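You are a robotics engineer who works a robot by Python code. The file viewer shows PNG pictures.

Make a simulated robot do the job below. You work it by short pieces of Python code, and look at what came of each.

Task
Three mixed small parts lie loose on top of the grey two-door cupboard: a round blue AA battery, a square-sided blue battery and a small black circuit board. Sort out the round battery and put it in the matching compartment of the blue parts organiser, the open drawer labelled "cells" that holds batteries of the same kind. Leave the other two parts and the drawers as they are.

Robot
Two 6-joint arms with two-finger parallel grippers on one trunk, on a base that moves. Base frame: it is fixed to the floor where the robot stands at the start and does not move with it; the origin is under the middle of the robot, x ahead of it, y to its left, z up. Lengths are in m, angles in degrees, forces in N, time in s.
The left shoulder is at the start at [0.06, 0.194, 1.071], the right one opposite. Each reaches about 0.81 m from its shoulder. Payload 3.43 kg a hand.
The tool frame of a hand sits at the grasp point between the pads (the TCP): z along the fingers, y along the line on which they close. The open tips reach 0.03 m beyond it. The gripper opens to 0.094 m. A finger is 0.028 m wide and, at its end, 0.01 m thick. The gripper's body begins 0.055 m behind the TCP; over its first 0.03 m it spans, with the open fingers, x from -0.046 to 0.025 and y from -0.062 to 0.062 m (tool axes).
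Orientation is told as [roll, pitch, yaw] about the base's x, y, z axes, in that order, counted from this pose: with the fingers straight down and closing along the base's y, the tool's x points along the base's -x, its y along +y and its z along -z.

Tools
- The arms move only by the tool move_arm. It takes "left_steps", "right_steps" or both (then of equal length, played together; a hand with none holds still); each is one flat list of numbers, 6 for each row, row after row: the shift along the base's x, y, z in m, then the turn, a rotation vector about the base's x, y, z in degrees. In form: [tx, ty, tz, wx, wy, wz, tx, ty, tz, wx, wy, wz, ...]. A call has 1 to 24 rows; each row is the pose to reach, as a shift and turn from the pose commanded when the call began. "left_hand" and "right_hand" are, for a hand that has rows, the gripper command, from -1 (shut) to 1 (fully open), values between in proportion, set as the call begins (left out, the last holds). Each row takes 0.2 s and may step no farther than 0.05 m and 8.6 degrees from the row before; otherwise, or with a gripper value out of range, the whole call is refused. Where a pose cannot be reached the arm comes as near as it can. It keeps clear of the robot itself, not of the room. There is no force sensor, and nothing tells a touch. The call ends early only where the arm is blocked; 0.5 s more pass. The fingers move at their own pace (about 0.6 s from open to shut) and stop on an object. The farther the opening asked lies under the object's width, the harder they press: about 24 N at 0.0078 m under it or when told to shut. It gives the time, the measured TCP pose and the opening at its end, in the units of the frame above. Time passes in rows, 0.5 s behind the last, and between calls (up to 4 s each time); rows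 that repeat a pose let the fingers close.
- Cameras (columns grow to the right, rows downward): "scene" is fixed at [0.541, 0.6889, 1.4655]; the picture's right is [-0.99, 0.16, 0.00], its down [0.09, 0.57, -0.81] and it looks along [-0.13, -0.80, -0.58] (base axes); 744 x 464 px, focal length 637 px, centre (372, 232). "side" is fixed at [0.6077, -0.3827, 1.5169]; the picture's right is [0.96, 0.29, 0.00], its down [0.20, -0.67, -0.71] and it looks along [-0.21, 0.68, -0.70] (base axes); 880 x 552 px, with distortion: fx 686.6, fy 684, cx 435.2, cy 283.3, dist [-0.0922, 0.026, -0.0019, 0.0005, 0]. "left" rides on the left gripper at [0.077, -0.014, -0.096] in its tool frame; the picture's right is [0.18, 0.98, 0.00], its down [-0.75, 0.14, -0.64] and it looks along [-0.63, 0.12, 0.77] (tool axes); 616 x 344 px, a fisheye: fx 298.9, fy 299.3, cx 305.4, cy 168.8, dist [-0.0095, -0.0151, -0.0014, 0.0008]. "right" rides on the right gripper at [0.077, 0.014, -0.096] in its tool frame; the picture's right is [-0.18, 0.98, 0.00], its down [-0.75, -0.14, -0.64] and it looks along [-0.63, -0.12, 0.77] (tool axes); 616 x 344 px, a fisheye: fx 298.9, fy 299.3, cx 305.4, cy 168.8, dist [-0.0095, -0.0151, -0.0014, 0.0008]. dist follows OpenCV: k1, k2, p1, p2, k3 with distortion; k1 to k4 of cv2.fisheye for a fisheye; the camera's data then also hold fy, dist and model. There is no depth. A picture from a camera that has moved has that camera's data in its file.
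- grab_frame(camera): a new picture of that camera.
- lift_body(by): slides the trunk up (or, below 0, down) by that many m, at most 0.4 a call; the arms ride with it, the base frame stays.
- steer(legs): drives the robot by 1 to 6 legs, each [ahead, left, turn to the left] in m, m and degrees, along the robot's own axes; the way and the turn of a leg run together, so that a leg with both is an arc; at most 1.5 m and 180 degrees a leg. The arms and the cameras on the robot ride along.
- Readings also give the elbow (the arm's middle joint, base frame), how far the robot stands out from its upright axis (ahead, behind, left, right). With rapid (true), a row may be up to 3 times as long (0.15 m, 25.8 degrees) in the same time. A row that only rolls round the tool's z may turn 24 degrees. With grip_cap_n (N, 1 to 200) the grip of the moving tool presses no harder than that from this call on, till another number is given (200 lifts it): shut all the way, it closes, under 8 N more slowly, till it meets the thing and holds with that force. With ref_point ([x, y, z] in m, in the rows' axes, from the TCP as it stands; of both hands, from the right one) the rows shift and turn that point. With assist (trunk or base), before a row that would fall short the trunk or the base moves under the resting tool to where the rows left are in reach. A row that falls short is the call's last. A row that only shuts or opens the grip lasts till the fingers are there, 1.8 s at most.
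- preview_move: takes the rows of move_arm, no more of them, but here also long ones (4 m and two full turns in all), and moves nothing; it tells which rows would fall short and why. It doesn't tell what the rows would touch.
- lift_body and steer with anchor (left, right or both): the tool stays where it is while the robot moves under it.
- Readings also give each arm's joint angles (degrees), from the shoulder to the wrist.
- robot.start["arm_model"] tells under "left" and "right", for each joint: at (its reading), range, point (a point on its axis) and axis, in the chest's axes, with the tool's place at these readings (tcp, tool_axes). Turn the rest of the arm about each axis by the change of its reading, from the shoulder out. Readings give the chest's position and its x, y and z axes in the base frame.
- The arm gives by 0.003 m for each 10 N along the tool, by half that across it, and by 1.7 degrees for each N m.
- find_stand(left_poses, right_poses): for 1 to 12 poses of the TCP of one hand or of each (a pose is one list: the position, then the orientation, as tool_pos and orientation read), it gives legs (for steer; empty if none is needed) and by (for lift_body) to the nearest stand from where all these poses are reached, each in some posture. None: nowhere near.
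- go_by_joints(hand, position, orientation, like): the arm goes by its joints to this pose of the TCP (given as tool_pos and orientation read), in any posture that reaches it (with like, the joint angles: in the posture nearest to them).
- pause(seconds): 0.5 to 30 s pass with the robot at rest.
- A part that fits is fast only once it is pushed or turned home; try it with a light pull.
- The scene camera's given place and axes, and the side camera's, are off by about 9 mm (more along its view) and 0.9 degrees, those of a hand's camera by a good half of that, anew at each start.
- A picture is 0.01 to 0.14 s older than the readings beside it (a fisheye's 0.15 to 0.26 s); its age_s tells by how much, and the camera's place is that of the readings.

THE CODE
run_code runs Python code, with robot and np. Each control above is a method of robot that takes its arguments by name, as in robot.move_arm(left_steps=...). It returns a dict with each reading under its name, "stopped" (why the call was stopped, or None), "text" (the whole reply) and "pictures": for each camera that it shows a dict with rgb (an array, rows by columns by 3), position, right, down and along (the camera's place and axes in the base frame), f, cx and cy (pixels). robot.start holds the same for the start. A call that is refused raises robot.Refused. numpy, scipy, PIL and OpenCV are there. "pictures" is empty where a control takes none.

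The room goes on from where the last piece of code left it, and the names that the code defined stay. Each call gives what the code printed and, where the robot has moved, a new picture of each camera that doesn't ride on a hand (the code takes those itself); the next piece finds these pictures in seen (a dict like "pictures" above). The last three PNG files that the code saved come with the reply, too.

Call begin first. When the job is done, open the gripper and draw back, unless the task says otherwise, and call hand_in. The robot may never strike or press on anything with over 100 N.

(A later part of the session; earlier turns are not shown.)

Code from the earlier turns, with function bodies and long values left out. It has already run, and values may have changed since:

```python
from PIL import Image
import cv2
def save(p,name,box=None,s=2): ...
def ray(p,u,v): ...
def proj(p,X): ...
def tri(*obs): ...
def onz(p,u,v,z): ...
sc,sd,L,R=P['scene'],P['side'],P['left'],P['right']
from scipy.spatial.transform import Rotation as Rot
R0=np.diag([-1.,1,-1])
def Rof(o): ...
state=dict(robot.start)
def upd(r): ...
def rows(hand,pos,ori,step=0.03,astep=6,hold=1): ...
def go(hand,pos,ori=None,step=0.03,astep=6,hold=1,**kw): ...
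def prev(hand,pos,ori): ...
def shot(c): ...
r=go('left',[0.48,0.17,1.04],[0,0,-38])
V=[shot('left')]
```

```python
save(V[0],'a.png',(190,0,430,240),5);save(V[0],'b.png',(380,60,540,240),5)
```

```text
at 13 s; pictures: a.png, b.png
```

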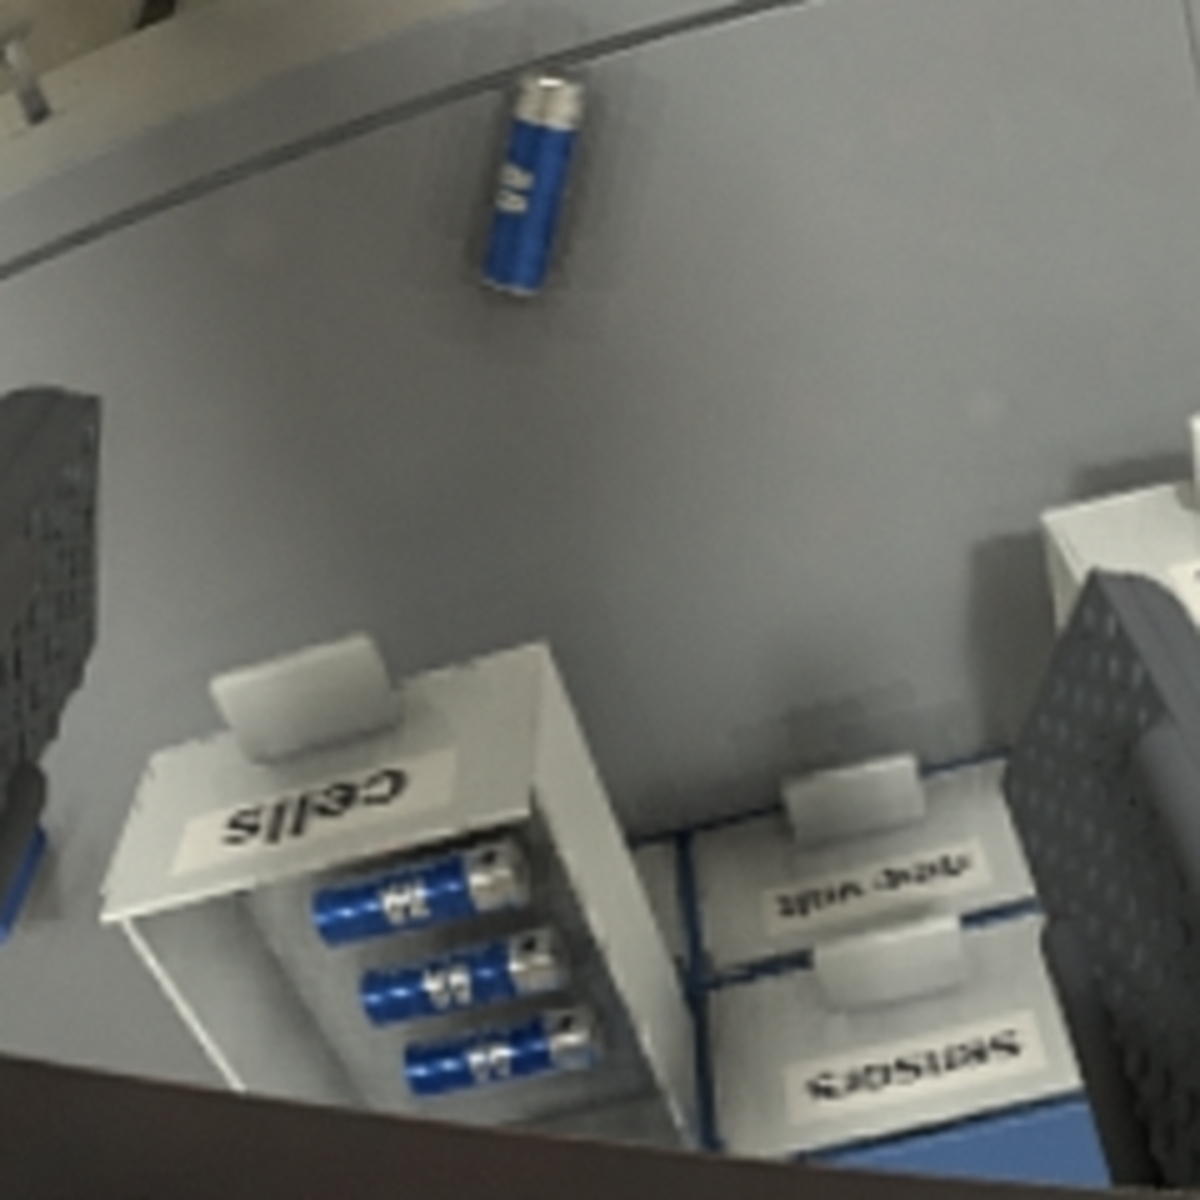

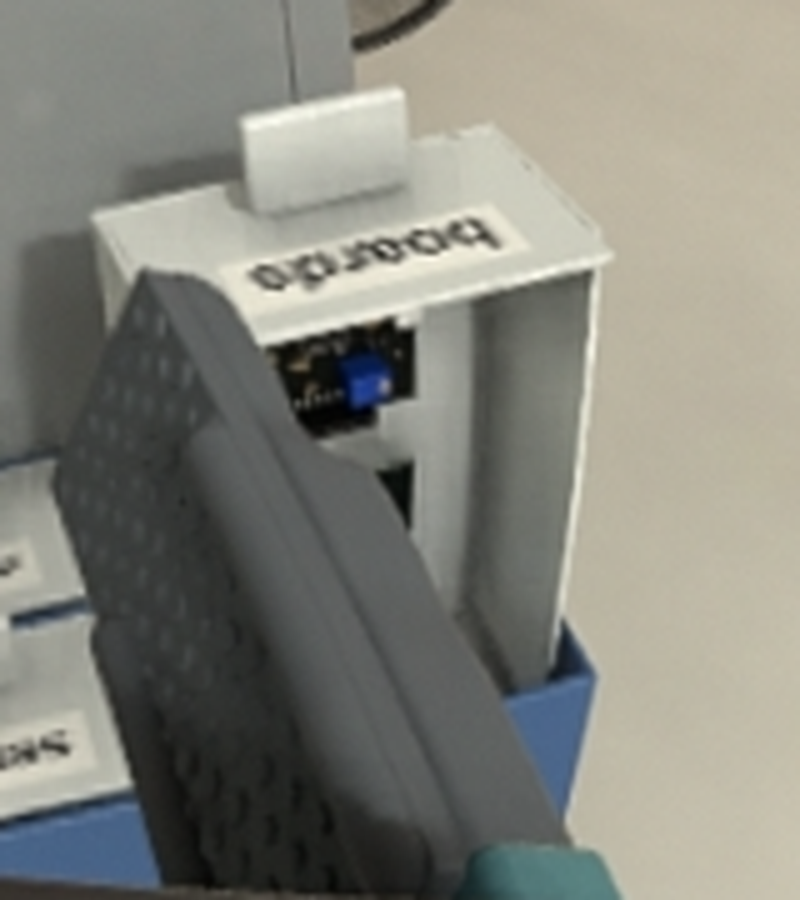

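```python
from scipy.optimize import least_squares
views={'L':L,0:V[0],1:V[1],2:V[2],3:V[3]}
off={'L':(80,10),0:(190,0),1:(200,30),2:(200,0),3:(220,0)}
def z(k,x,y): return (k,off[k][0]+x/5,off[k][1]+y/5)
def h(k,x,y): return (k,x/2,y/2)
def zb(x,y): return (0,380+x/5,60+y/5)
OB={'A':[z(0,103,918),z(1,108,275),z(3,102,648),z('L',125,457)],
'B':[z(0,533,812),z(1,725,352)],
'C':[z(0,153,755),z(1,175,146),z('L',200,377)],
'D':[z(0,546,642),z(1,697,222),z('L',438,433)],
'E':[z(1,66,830),z(2,113,615),z(3,810,810),z('L',121,730)],
'F':[zb(612,258),h(1,1058,293),h(2,1148,166),z('L',1003,698)],
'G':[zb(92,217),h(1,884,197),h(2,966,58),z('L',738,520)],
'H':[zb(597,675),h(2,1061,352),z('L',928,958)],
'b2':[z(0,407,900),z(1,383,447),z(2,513,177),z(3,470,328)],
'b3':[z(0,447,982),z(1,364,567),z(2,483,337),z(3,642,360)],
'b4':[z(0,490,1058),z(1,348,678),z(2,457,485),z(3,807,393)],
't1':[h(1,304,160),h(2,317,9),z(3,305,843),z('L',36,393)],
't2':[h(1,305,182),h(2,314,35),z(3,363,855),z('L',34,425)],
'bat':[z(0,532,185),z('L',597,175)]}
def corr(p,c):
    q=dict(p);M=np.stack([p['right'],p['down'],p['along']],1)
    M2=M@Rot.from_rotvec(c[3:6]).as_matrix()
    q['position']=p['position']+M@c[:3];q['right'],q['down'],q['along']=M2.T
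    return q
def BA():
    names=list(OB)
    X0=np.array([tri(*[(views[k],u,v) for k,u,v in OB[n]])[0] for n in names])
    def res(x):
        c=x[:6];X=x[6:].reshape(-1,3);vv={k:corr(p,c) for k,p in views.items()};o=[]
        for n,Xi in zip(names,X):
            for k,u,v in OB[n]: o+=list((proj(vv[k],Xi)[0]-[u,v])/0.7)
        return np.r_[o,c[:3]/0.004,c[3:]/np.radians(0.5)]
    x0=np.r_[np.zeros(6),X0.ravel()]
    s=least_squares(res,x0,x_scale=0.01,loss='soft_l1')
    print('rms',np.sqrt(np.mean(s.fun**2))*.7,'c',s.x[:3].round(4),np.degrees(s.x[3:6]).round(2))
    print('sd',np.sqrt(np.diag(np.linalg.inv(s.jac.T@s.jac)))[:6].round(4))
    pts=dict(zip(names,s.x[6:].reshape(-1,3)))
    for n,a in zip(names,X0): print(n,pts[n].round(4),a)
    return s.x[:6],pts
C,pts=BA()
# finger tips in tool frame
def camtool():
    a=np.array([-0.63,0.12,0.77]);p=L;Rt=Rof(robot.start['left_orientation']).as_matrix()@R0
    q=dict(p);q['position']=Rt.T@(p['position']-np.array(robot.start['left_tool_pos']))
    for k in('right','down','along'): q[k]=Rt.T@p[k]
    return q
CT=camtool();print(CT['position'])
for q in (CT,corr(CT,C)):
    print([onz(q,u/2,v/2,0.03) for u,v in[(420,158),(818,228),(780,314),(417,262)]])
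```

```text
rms 0.4440106145369755 c [-0.0013  0.0035  0.0029] [-0.06 -0.21  0.12]
sd [0.0006 0.0037 0.0043 0.0028 0.0019 0.0022]
A [0.5434 0.0305 0.9258] [0.543  0.0299 0.9195]
B [0.5573 0.1194 0.927 ] [0.5549 0.1222 0.9243]
C [0.5417 0.0298 0.8737] [0.5386 0.0315 0.8716]
D [0.5579 0.121  0.8722] [0.5537 0.1235 0.871 ]
E [0.6494 0.0062 0.9316] [0.652  0.005  0.9246]
F [0.5923 0.3152 0.9255] [0.587  0.3184 0.9253]
G [0.576  0.2249 0.8733] [0.571  0.2275 0.873 ]
H [0.7016 0.3042 0.9301] [0.6965 0.3074 0.9306]
b2 [0.597  0.0645 0.8851] [0.5971 0.0661 0.8778]
b3 [0.6243 0.0595 0.8848] [0.6252 0.061  0.8773]
b4 [0.6517 0.055  0.8848] [0.6538 0.0563 0.877 ]
t1 [ 0.564  -0.0685  0.8515] [ 0.5633 -0.0717  0.8427]
t2 [ 0.5767 -0.0713  0.8522] [ 0.5765 -0.0744  0.8438]
bat [0.4852 0.1554 0.8099] [0.4795 0.1596 0.8157]
[ 0.07482972 -0.0144     -0.09763075]
[array([ 0.016, -0.049,  0.03 ]), array([0.0156, 0.05  , 0.03  ]), array([-0.0125,  0.0496,  0.03  ]), array([-0.0137, -0.0493,  0.03  ])]
[array([ 0.0112, -0.0498,  0.03  ]), array([0.0105, 0.0492, 0.03  ]), array([-0.0176,  0.0487,  0.03  ]), array([-0.0186, -0.0502,  0.03  ])]
at 13 s; pictures: none, as the robot has not moved
```

```python
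def settle(t=0.5):
    r=robot.pause(seconds=t);upd(r)
go('left',[0.47,0.16,1.02],[0,0,-38]);
go('left',[0.46,0.15,0.97],[0,28,-20],left_hand=-0.15);settle()
V.append(shot('left'))
go('left',[0.46,0.15,0.97],[0,-20,-20]);settle()
V.append(shot('left'))
go('left',[0.475,0.162,0.92],[0,0,-38]);settle()
V.append(shot('left'))
print(state['left_opening'])
save(V[4],'a.png');save(V[5],'b.png');save(V[6],'c.png')
```

```text
left [0.4697, 0.1624, 1.0212] [-0.1, -0.2, -38.0] 0.0939 [-11.7, 25.5, 0.0, 100.7, -22.6, 59.9, -13.8]
left [0.4585, 0.1484, 0.9706] [0.1, 28.1, -19.7] 0.0395 [-11.6, 46.9, 0.0, 80.8, -20.8, 86.6, 4.3]
left [0.4608, 0.1503, 0.9699] [0.2, -19.7, -19.8] 0.0395 [-8.6, 20.8, 0.0, 123.0, -39.6, 24.4, 20.1]
left [0.4747, 0.1606, 0.9196] [-0.3, -0.2, -37.9] 0.0395 [-6.7, 36.0, 0.0, 105.5, -28.4, 44.6, -9.8]
0.0395
at 23 s; pictures: scene, side, a.png, b.png, c.png
```

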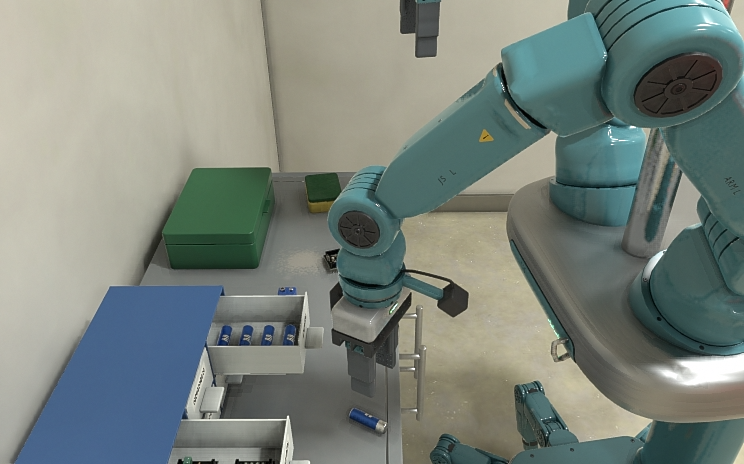

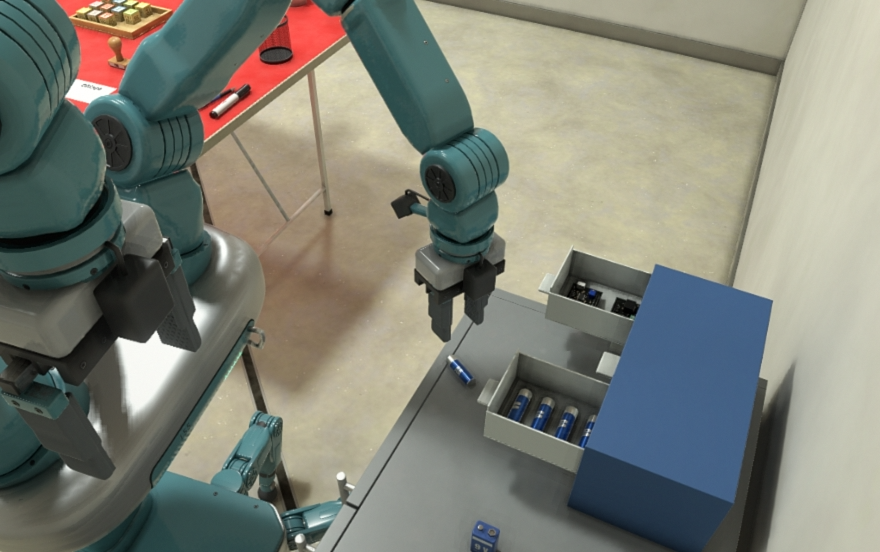

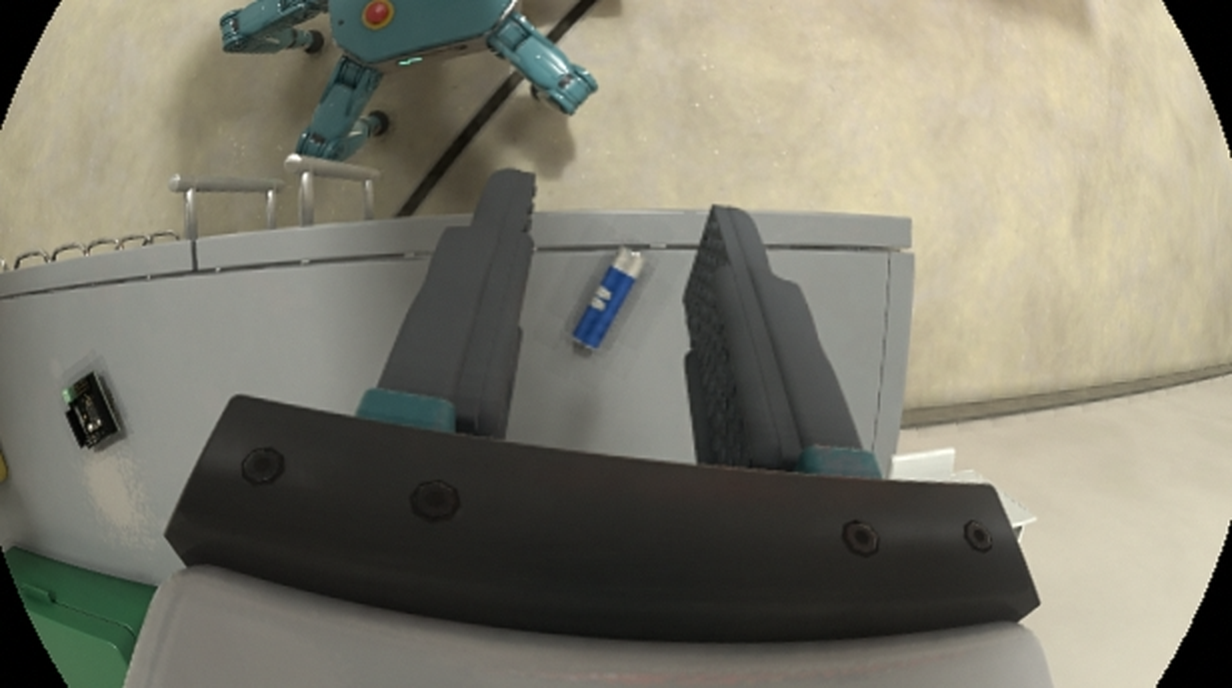

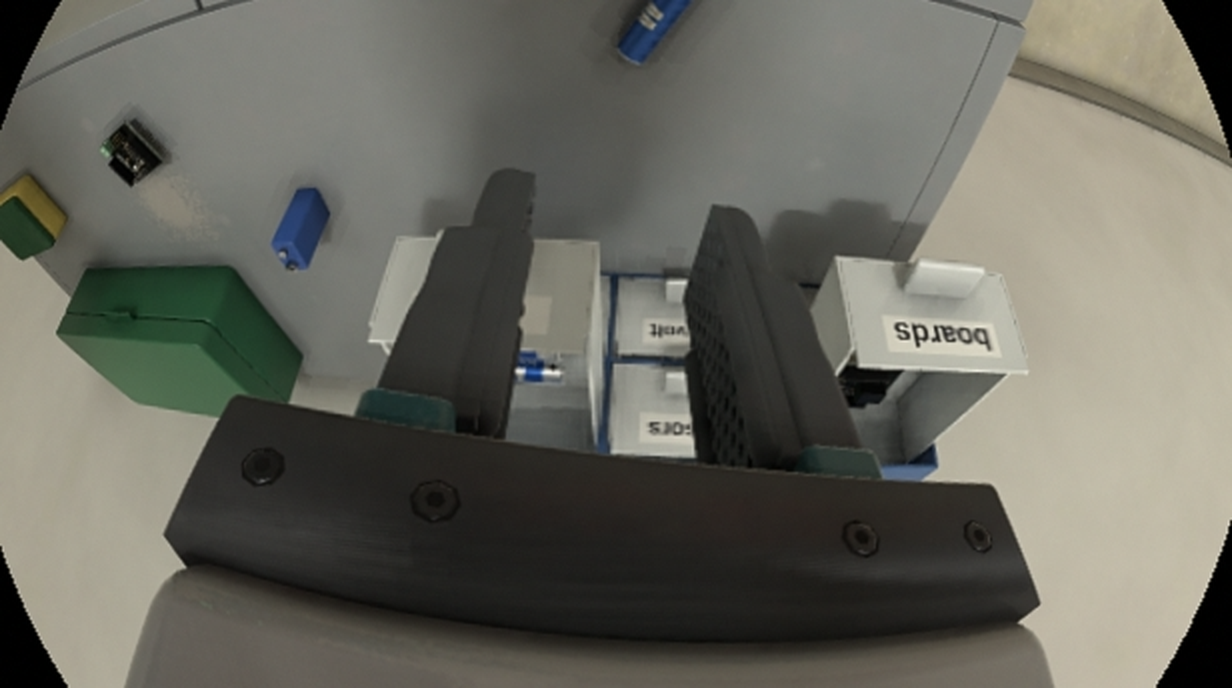

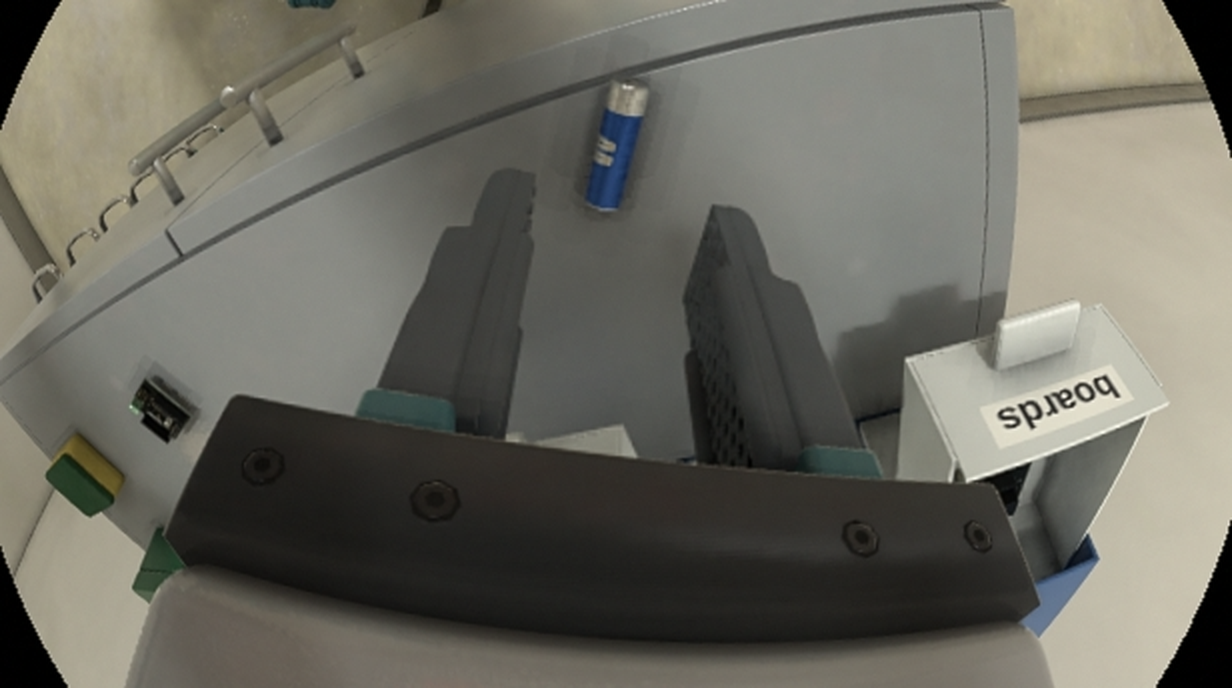

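```python
views.update({4:V[4],5:V[5],6:V[6]})
OB['bat']+=[h(4,608,299),h(6,616,146)]
OB['A']+=[h(5,368,341)];OB['C']+=[h(5,397,237)];OB['D']+=[h(5,600,241),h(6,624,425)]
OB['F']+=[h(5,1028,373),h(6,1169,404),h(4,1037,518)];OB['G']+=[h(5,836,257),h(6,904,358)]
OB['H']+=[h(5,938,466),h(6,1099,559)]
OB['t1']+=[h(5,282,255)];OB['t2']+=[h(5,290,266)]
OB['lab']=[z(0,513,190),h(4,601,298),h(5,651,16),h(6,605,152)]
OB['door']=[h(0,265,167),h(4,194,271),h(5,201,8),h(6,181,256),h('L',196,20)]
OB['seam']=[h(4,890,252),h(5,998,21),h(6,980,10),h(1,988,34)]
OB['bend']=[z(0,513,288),h(4,586,343),h(5,631,54),h(6,603,206),z('L',552,225)]
OB['send']=[z(0,552,80),h(4,631,254),h(6,630,85),z('L',640,125)]
C,pts=BA()
for q in (CT,corr(CT,C)):
    print([onz(q,u/2,v/2,0.03) for u,v in[(420,158),(818,228),(780,314),(417,262)]])
    print([onz(q,u/2,v/2,0.03) for u,v in[(536,173),(713,205),(682,298)]])
```

```text
rms 0.6677693000234802 c [-0.0011  0.004   0.0049] [ 0.39 -0.15 -0.11]
sd [0.0005 0.0007 0.0007 0.0021 0.0015 0.0018]
A [0.5438 0.0302 0.9232] [0.5428 0.0296 0.9199]
B [0.5576 0.1197 0.9245] [0.5549 0.1222 0.9243]
C [0.5429 0.0281 0.8679] [0.5401 0.0292 0.8672]
D [0.558  0.1207 0.8685] [0.5546 0.1231 0.8688]
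E [0.6497 0.0066 0.9296] [0.652  0.005  0.9246]
F [0.5911 0.3143 0.9241] [0.5874 0.3181 0.9257]
G [0.5759 0.2254 0.8686] [0.5715 0.2279 0.8708]
H [0.6997 0.3032 0.9289] [0.6963 0.3069 0.9309]
b2 [0.5972 0.0646 0.8823] [0.5971 0.0661 0.8778]
b3 [0.6246 0.0596 0.8817] [0.6252 0.061  0.8773]
b4 [0.6522 0.0551 0.8815] [0.6538 0.0563 0.877 ]
t1 [ 0.5644 -0.0696  0.8482] [ 0.5629 -0.071   0.8445]
t2 [ 0.5775 -0.0738  0.8466] [ 0.5764 -0.075   0.8433]
bat [0.4847 0.1547 0.8035] [0.4821 0.1573 0.8048]
lab [0.4826 0.1512 0.8104] [0.4817 0.1536 0.8041]
door [ 0.4215 -0.0666  0.7965] [ 0.4186 -0.0652  0.7956]
seam [0.4883 0.3129 0.7992] [0.4861 0.3184 0.7964]
bend [0.5031 0.1397 0.8076] [0.5017 0.1417 0.8046]
send [0.4656 0.1699 0.8026] [0.4622 0.1726 0.8071]
[array([ 0.016, -0.049,  0.03 ]), array([0.0156, 0.05  , 0.03  ]), array([-0.0125,  0.0496,  0.03  ]), array([-0.0137, -0.0493,  0.03  ])]
[array([ 0.016, -0.021,  0.03 ]), array([0.0157, 0.0217, 0.03  ]), array([-0.0126,  0.0213,  0.03  ])]
[array([ 0.0111, -0.0491,  0.03  ]), array([0.0109, 0.0486, 0.03  ]), array([-0.0167,  0.0482,  0.03  ]), array([-0.0182, -0.0493,  0.03  ])]
[array([ 0.0112, -0.0214,  0.03  ]), array([0.0109, 0.0207, 0.03  ]), array([-0.0169,  0.0202,  0.03  ])]
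at 23 s; pictures: none, as the robot has not moved
```

```python
go('left',[0.4845,0.1548,0.86],[0,0,-38.8],step=0.015);settle()
p=shot('left');V.append(p);q=corr(p,C)
im=p['rgb'].copy();im=cv2.resize(im,None,fx=2,fy=2,interpolation=cv2.INTER_CUBIC)
for n in['bat','bend','send','lab']:
    u,v=proj(q,pts[n])[0]*2;cv2.circle(im,(int(u),int(v)),3,(255,0,0),-1)
Image.fromarray(im).save('a.png');print(state['left_tool_pos'],state['left_orientation'])
```

```text
left [0.4849, 0.157, 0.8598] [0.0, 0.0, -38.9] 0.0395 [-4.5, 44.7, 0.0, 103.5, -33.5, 38.4, -6.6]
[0.4848, 0.157, 0.8598] [0.0, 0.0, -38.9]
at 25 s; pictures: scene, side, a.png
```

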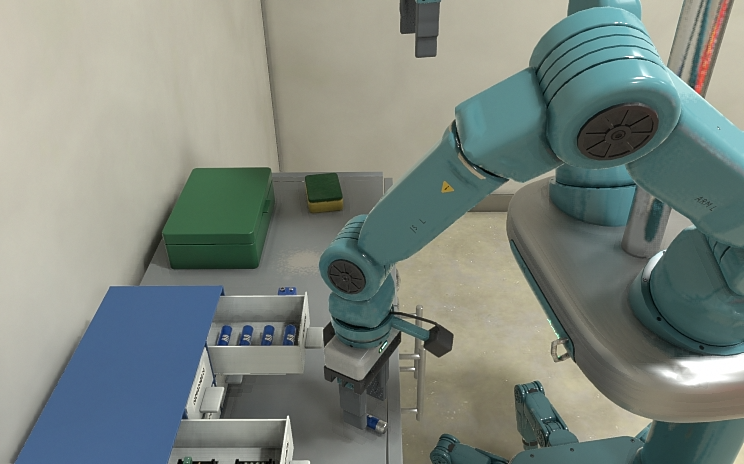

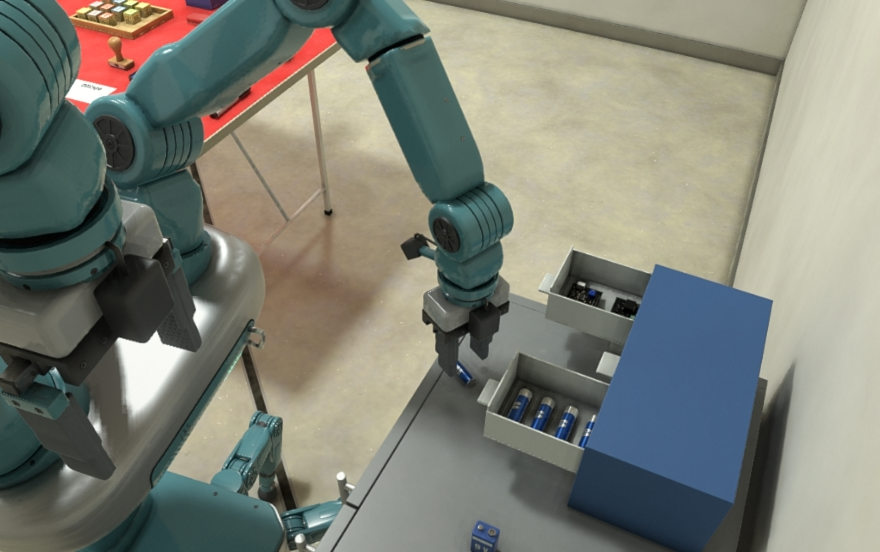

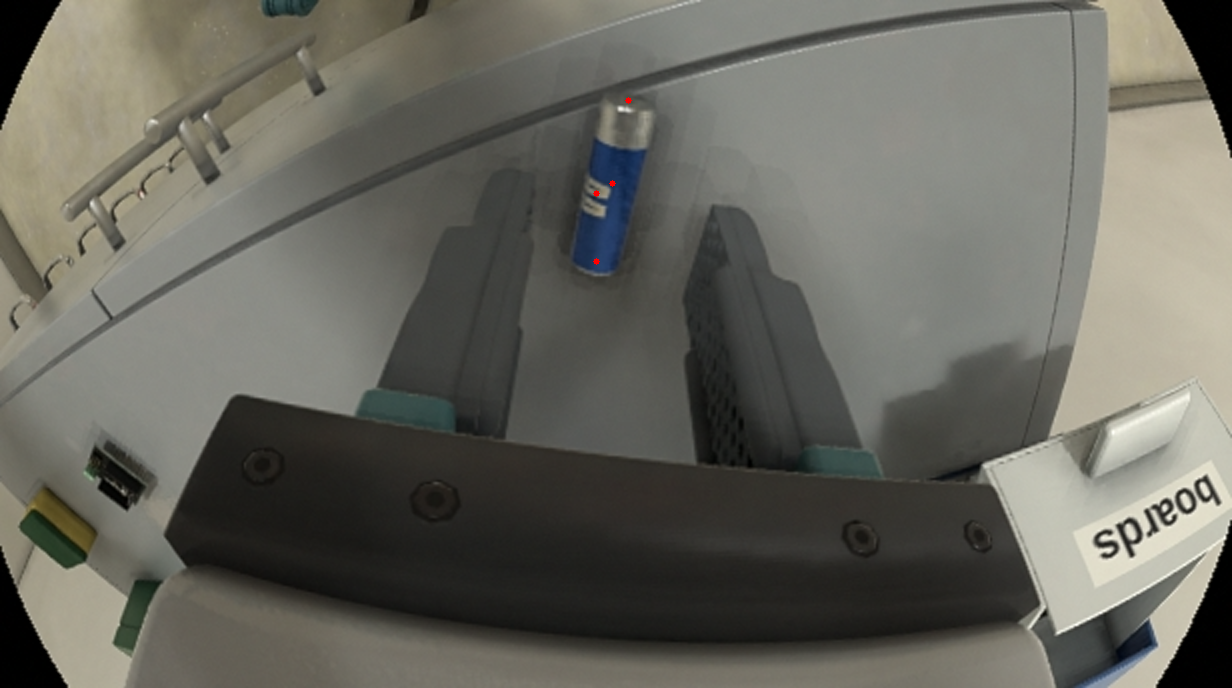

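```python
views[7]=V[7]
OB['bat']+=[h(7,612,187)];OB['lab']+=[h(7,594,198)];OB['bend']+=[h(7,594,270)];OB['send']+=[h(7,630,102)]
OB['door']+=[h(7,110,318)];OB['seam']+=[h(7,1072,10)];OB['G']+=[h(7,981,465)];OB['D']=OB['D']
C,pts=BA()
go('left',[0.4843,0.155,0.84],[0,0,-38.8],step=0.01)
go('left',[0.4843,0.155,0.831],[0,0,-38.8],step=0.005);settle()
p=shot('left');V.append(p);save(p,'a.png',(200,20,420,220),5);print(state['left_tool_pos'])
save(shot('scene'),'b.png',(320,370,420,464),8)
```

```text
rms 0.7029060342875681 c [-0.0008  0.0031  0.0056] [ 0.3  -0.2  -0.13]
sd [0.0004 0.0007 0.0006 0.0018 0.0014 0.0017]
A [0.5438 0.0303 0.9226] [0.5428 0.0296 0.9199]
B [0.5576 0.1197 0.9237] [0.5549 0.1222 0.9243]
C [0.5429 0.0283 0.8676] [0.5401 0.0292 0.8672]
D [0.5581 0.1207 0.8677] [0.5546 0.1231 0.8688]
E [0.6497 0.0067 0.9289] [0.652  0.005  0.9246]
F [0.5911 0.3144 0.9231] [0.5874 0.3181 0.9257]
G [0.5761 0.2248 0.868 ] [0.5715 0.2278 0.871 ]
H [0.7    0.3032 0.928 ] [0.6963 0.3069 0.9309]
b2 [0.5972 0.0646 0.8817] [0.5971 0.0661 0.8778]
b3 [0.6245 0.0597 0.8812] [0.6252 0.061  0.8773]
b4 [0.6521 0.0552 0.881 ] [0.6538 0.0563 0.877 ]
t1 [ 0.5644 -0.0693  0.848 ] [ 0.5629 -0.071   0.8445]
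t2 [ 0.5775 -0.0735  0.8464] [ 0.5764 -0.075   0.8433]
bat [0.4843 0.1549 0.8054] [0.4822 0.1574 0.8044]
lab [0.4818 0.1512 0.8128] [0.4811 0.1535 0.8065]
door [ 0.421  -0.0636  0.7995] [ 0.418  -0.0622  0.7994]
seam [0.4879 0.3118 0.7998] [0.4858 0.3178 0.7979]
bend [0.5018 0.14   0.811 ] [0.501  0.1419 0.8072]
send [0.4654 0.1702 0.8036] [0.4622 0.1729 0.8062]
left [0.4859, 0.1559, 0.8396] [0.1, 0.0, -38.9] 0.0395 [-3.8, 47.3, 0.0, 103.2, -35.5, 36.2, -4.9]
left [0.4842, 0.1531, 0.8305] [0.0, 0.1, -38.9] 0.0395 [-3.6, 48.5, 0.0, 103.4, -36.6, 35.1, -3.7]
[0.4843, 0.153, 0.8308]
at 27 s; pictures: scene, side, a.png, b.png
```

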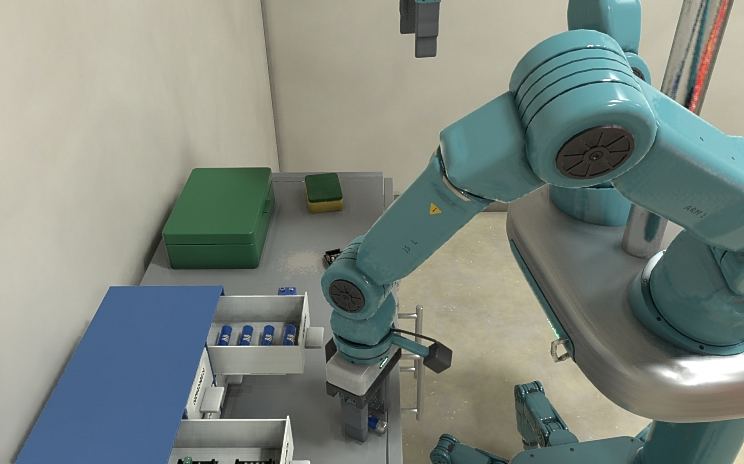

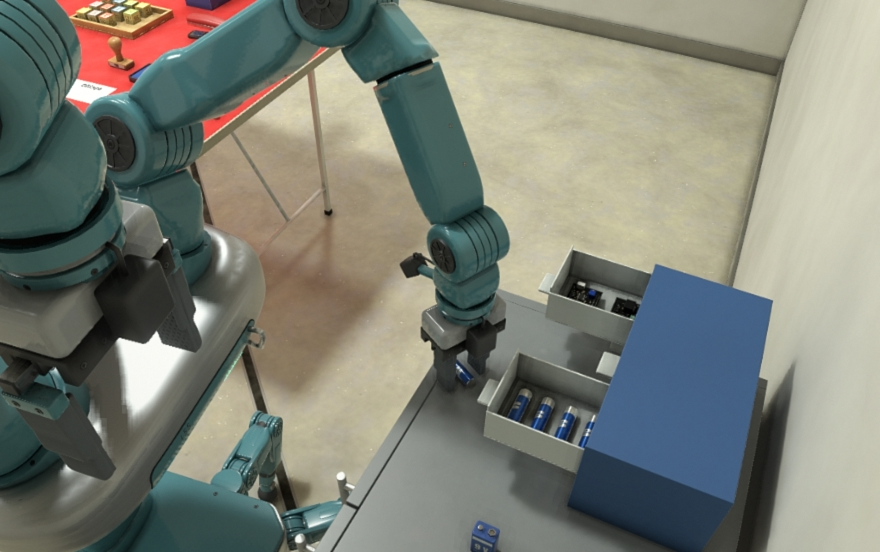

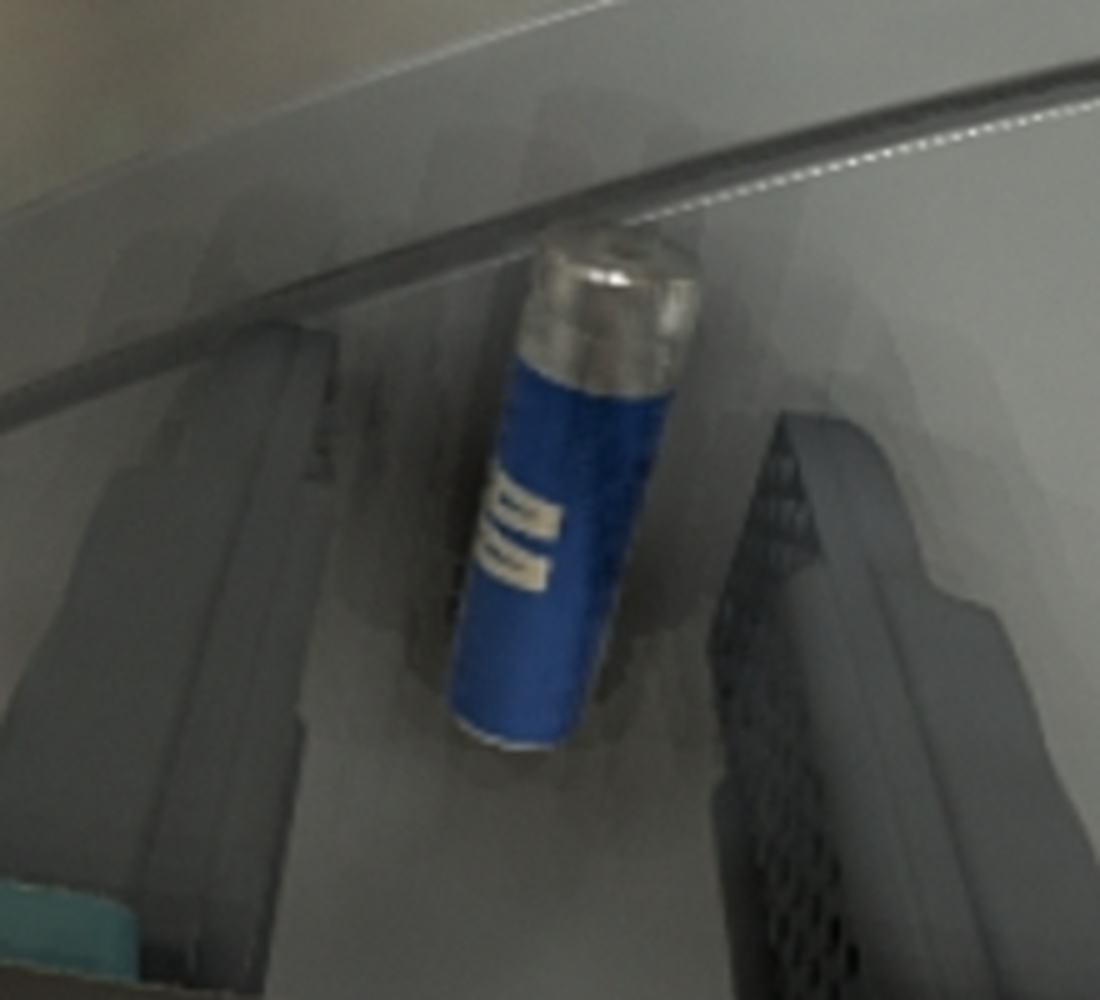

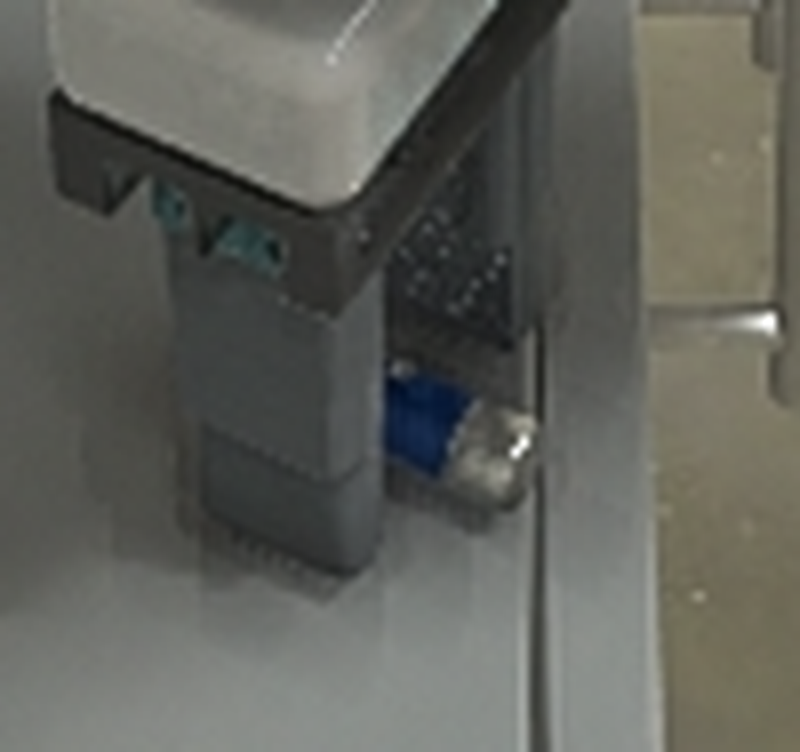

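```python
def rel(hand,rowsl,**kw):
    r=robot.move_arm(**{hand+'_steps':[float(x) for rw in rowsl for x in (list(rw)+[0]*(6-len(rw)))]},**kw);upd(r)
    print(hand,state[hand+'_tool_pos'],state[hand+'_orientation'],state[hand+'_opening']);return r
rel('left',[[0.0004,0.0011,0]]*2)
rel('left',[[0,0,0]]*6,left_hand=-1,grip_cap_n=15)
G0=np.array(state['left_tool_pos'])
pa=shot('left')
rel('left',[[0,0,0.005*i] for i in range(1,7)]);settle()
pb=shot('left')
save(pa,'a.png',(200,20,420,220),4);save(pb,'b.png',(200,20,420,220),4)
```

```text
left [0.484, 0.1545, 0.831] [0.0, 0.0, -38.9] 0.0395
left [0.4839, 0.1546, 0.8312] [0.0, 0.0, -38.9] 0.0133
left [0.4821, 0.1544, 0.8629] [0.1, 0.0, -38.9] 0.0133
at 32 s; pictures: scene, side, a.png, b.png
```

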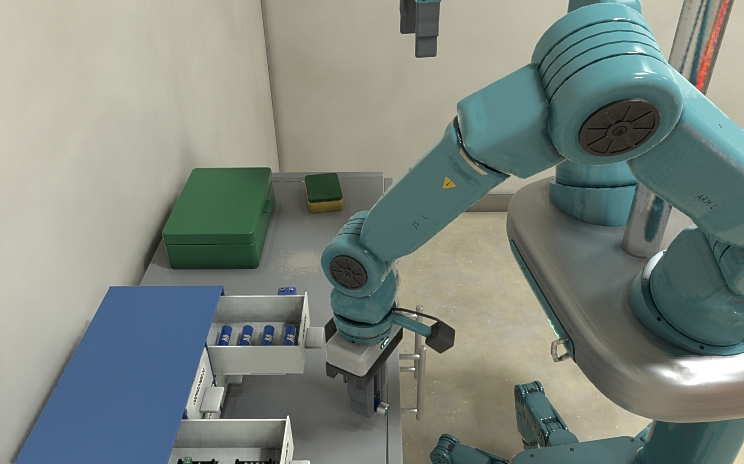

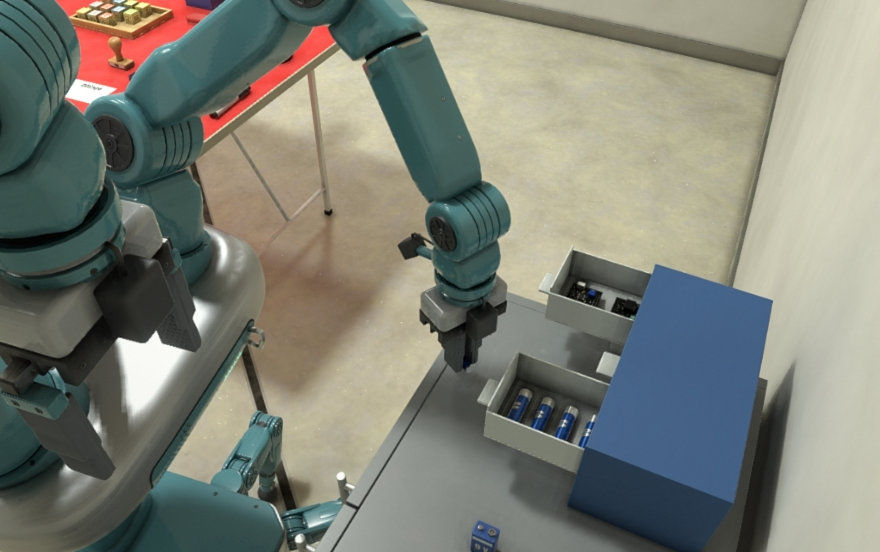

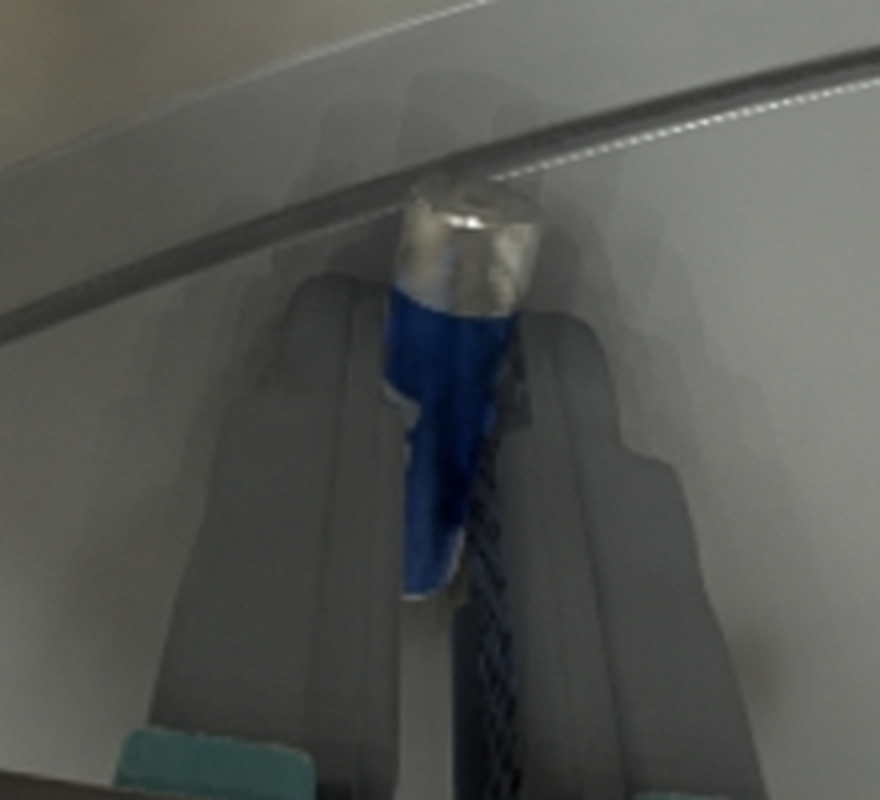

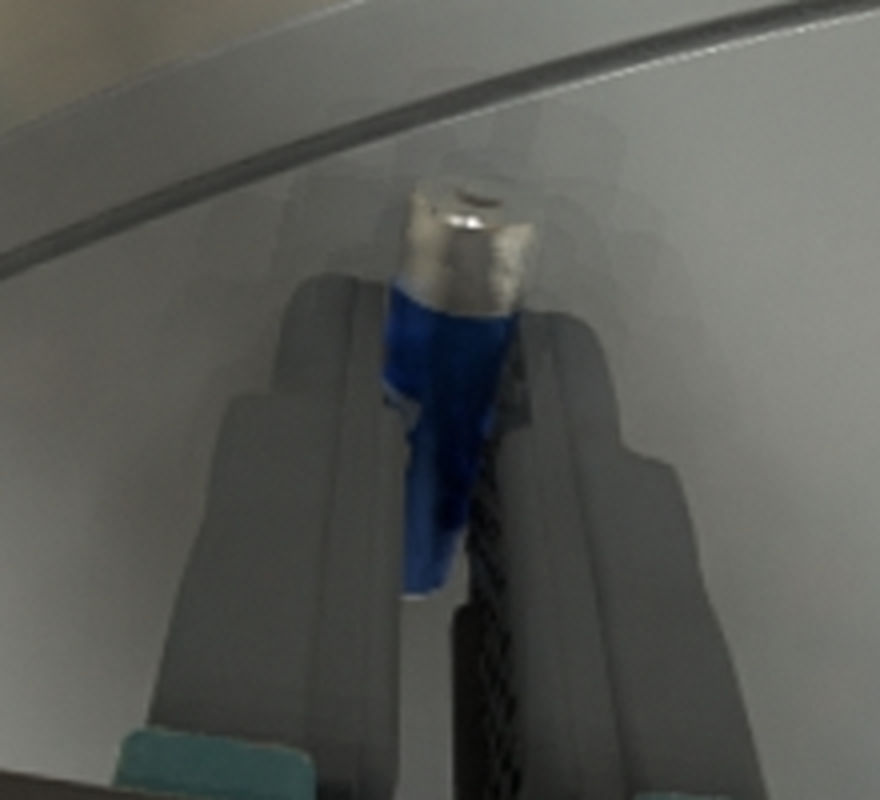

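```python
cv={k:corr(p,C) for k,p in views.items()}
def T(*o): return tri(*[(cv[k],u,v) for k,u,v in o])
c2=T(z(1,390,446),z(2,520,190),z(3,492,310));c3=T(z(1,375,569),z(2,495,348),z(3,662,340));c4=T(z(1,358,679),z(2,465,492),z(3,826,378))
print(c2,c3,c4, onz(cv[3],220+318/5,280/5,c2[0][2]))
mid=(c2[0]+c3[0])/2;print(mid)
go('left',[0.482,0.154,1.0],[0,0,-38.9],step=0.02)
go('left',[mid[0],mid[1],1.0],[0,0,-99.3],step=0.015,astep=5);settle()
p=shot('left');save(p,'a.png')
```

```text
(array([0.6007, 0.0655, 0.8761]), [0.0004, 0.0001, 0.0003]) (array([0.6282, 0.0616, 0.877 ]), [0.0003, 0.0001, 0.0002]) (array([0.656 , 0.0565, 0.8767]), [0.0003, 0.0004, 0.0004]) [0.5733 0.0702 0.8761]
[0.61445 0.06355 0.87655]
left [0.4817, 0.1549, 0.9995] [0.1, 0.0, -38.9] 0.0133 [-11.2, 29.6, 0.0, 98.9, -23.5, 57.8, -14.0]
left [0.6141, 0.0611, 0.9982] [0.1, 0.1, -99.3] 0.0133 [-17.1, 62.3, 0.0, 42.5, -19.5, 81.8, -78.4]
at 38 s; pictures: scene, side, a.png
```

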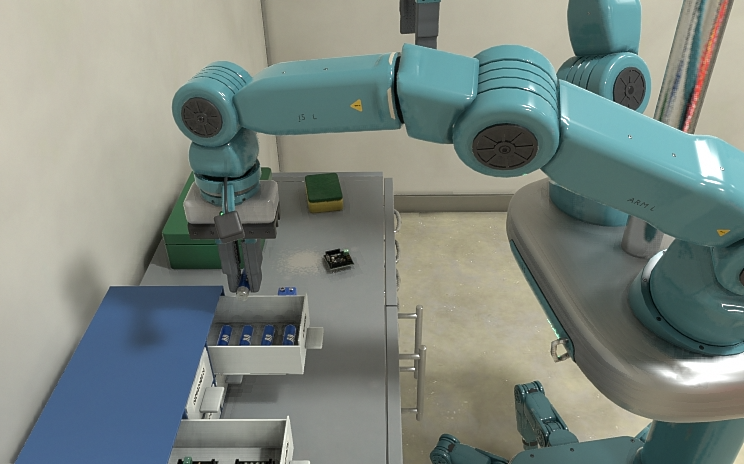

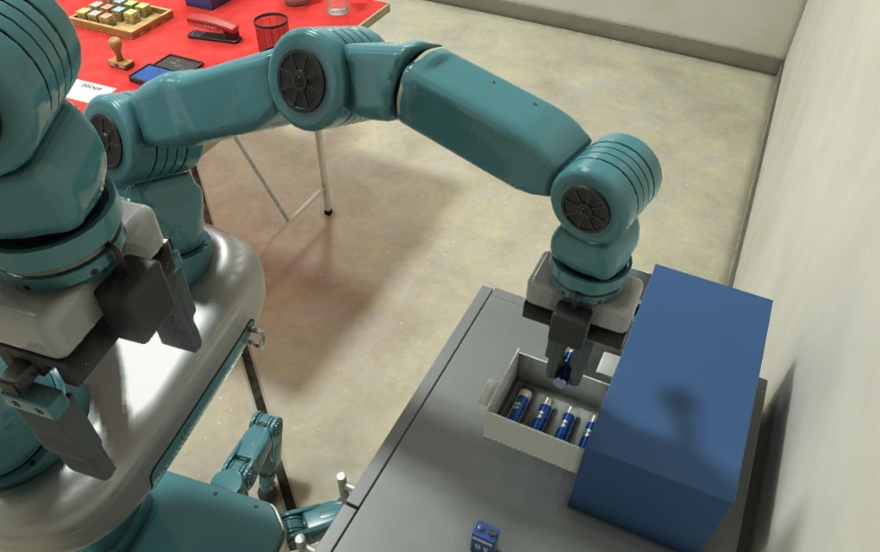

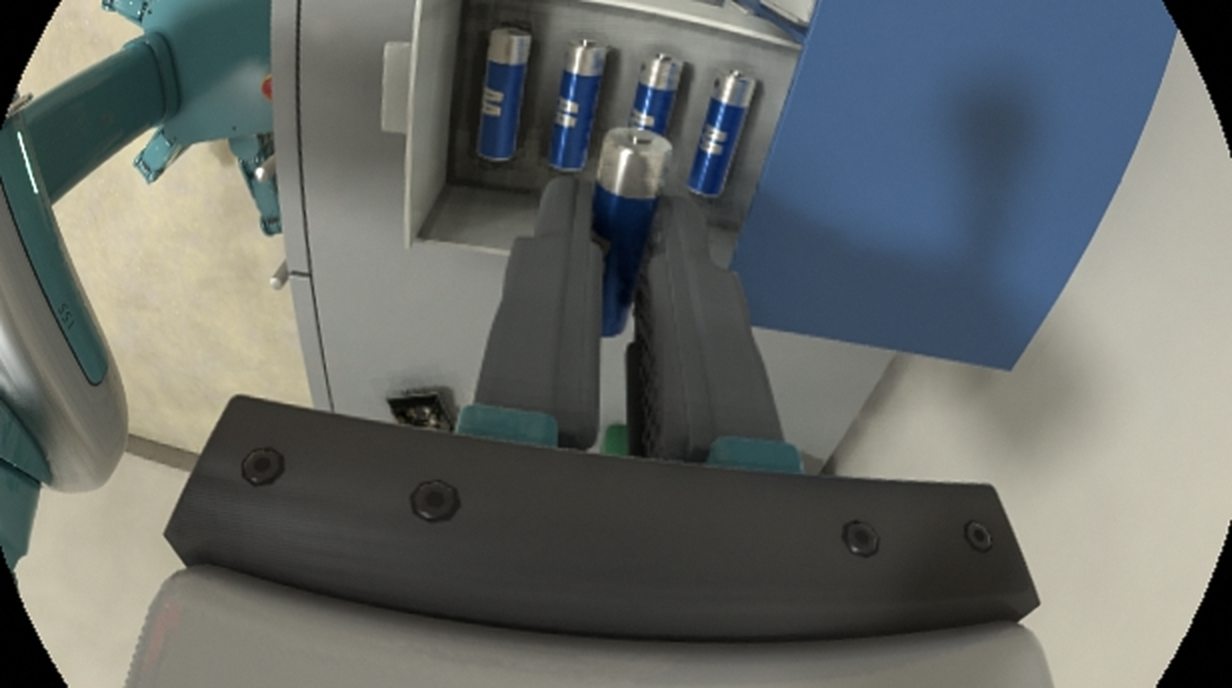

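```python
go('left',[mid[0],mid[1],0.965],[0,0,-99.3],step=0.01)
go('left',[mid[0],mid[1],0.928],[0,0,-99.3],step=0.007);settle()
p=shot('left');save(p,'a.png',(180,0,460,220),4)
q=corr(p,C)
print(state['left_tool_pos'],[ (proj(q,c[0])[0]-[180,0])*4 for c in (c2,c3,c4)])
save(shot('scene'),'b.png',(180,250,340,390),6);save(shot('side'),'c.png',(470,320,650,480),5)
```

```text
left [0.6155, 0.0649, 0.966] [0.1, 0.1, -99.3] 0.0133 [-15.7, 63.2, 0.0, 46.6, -19.9, 76.6, -77.8]
left [0.6145, 0.0623, 0.9293] [0.1, 0.1, -99.3] 0.0133 [-14.7, 65.0, 0.0, 50.4, -20.7, 71.1, -76.7]
[0.6146, 0.0621, 0.9297] [array([399.56995186, 373.09192068]), array([602.13369581, 406.08042447]), array([794.53926914, 446.45628976])]
at 41 s; pictures: scene, side, a.png, b.png, c.png
```

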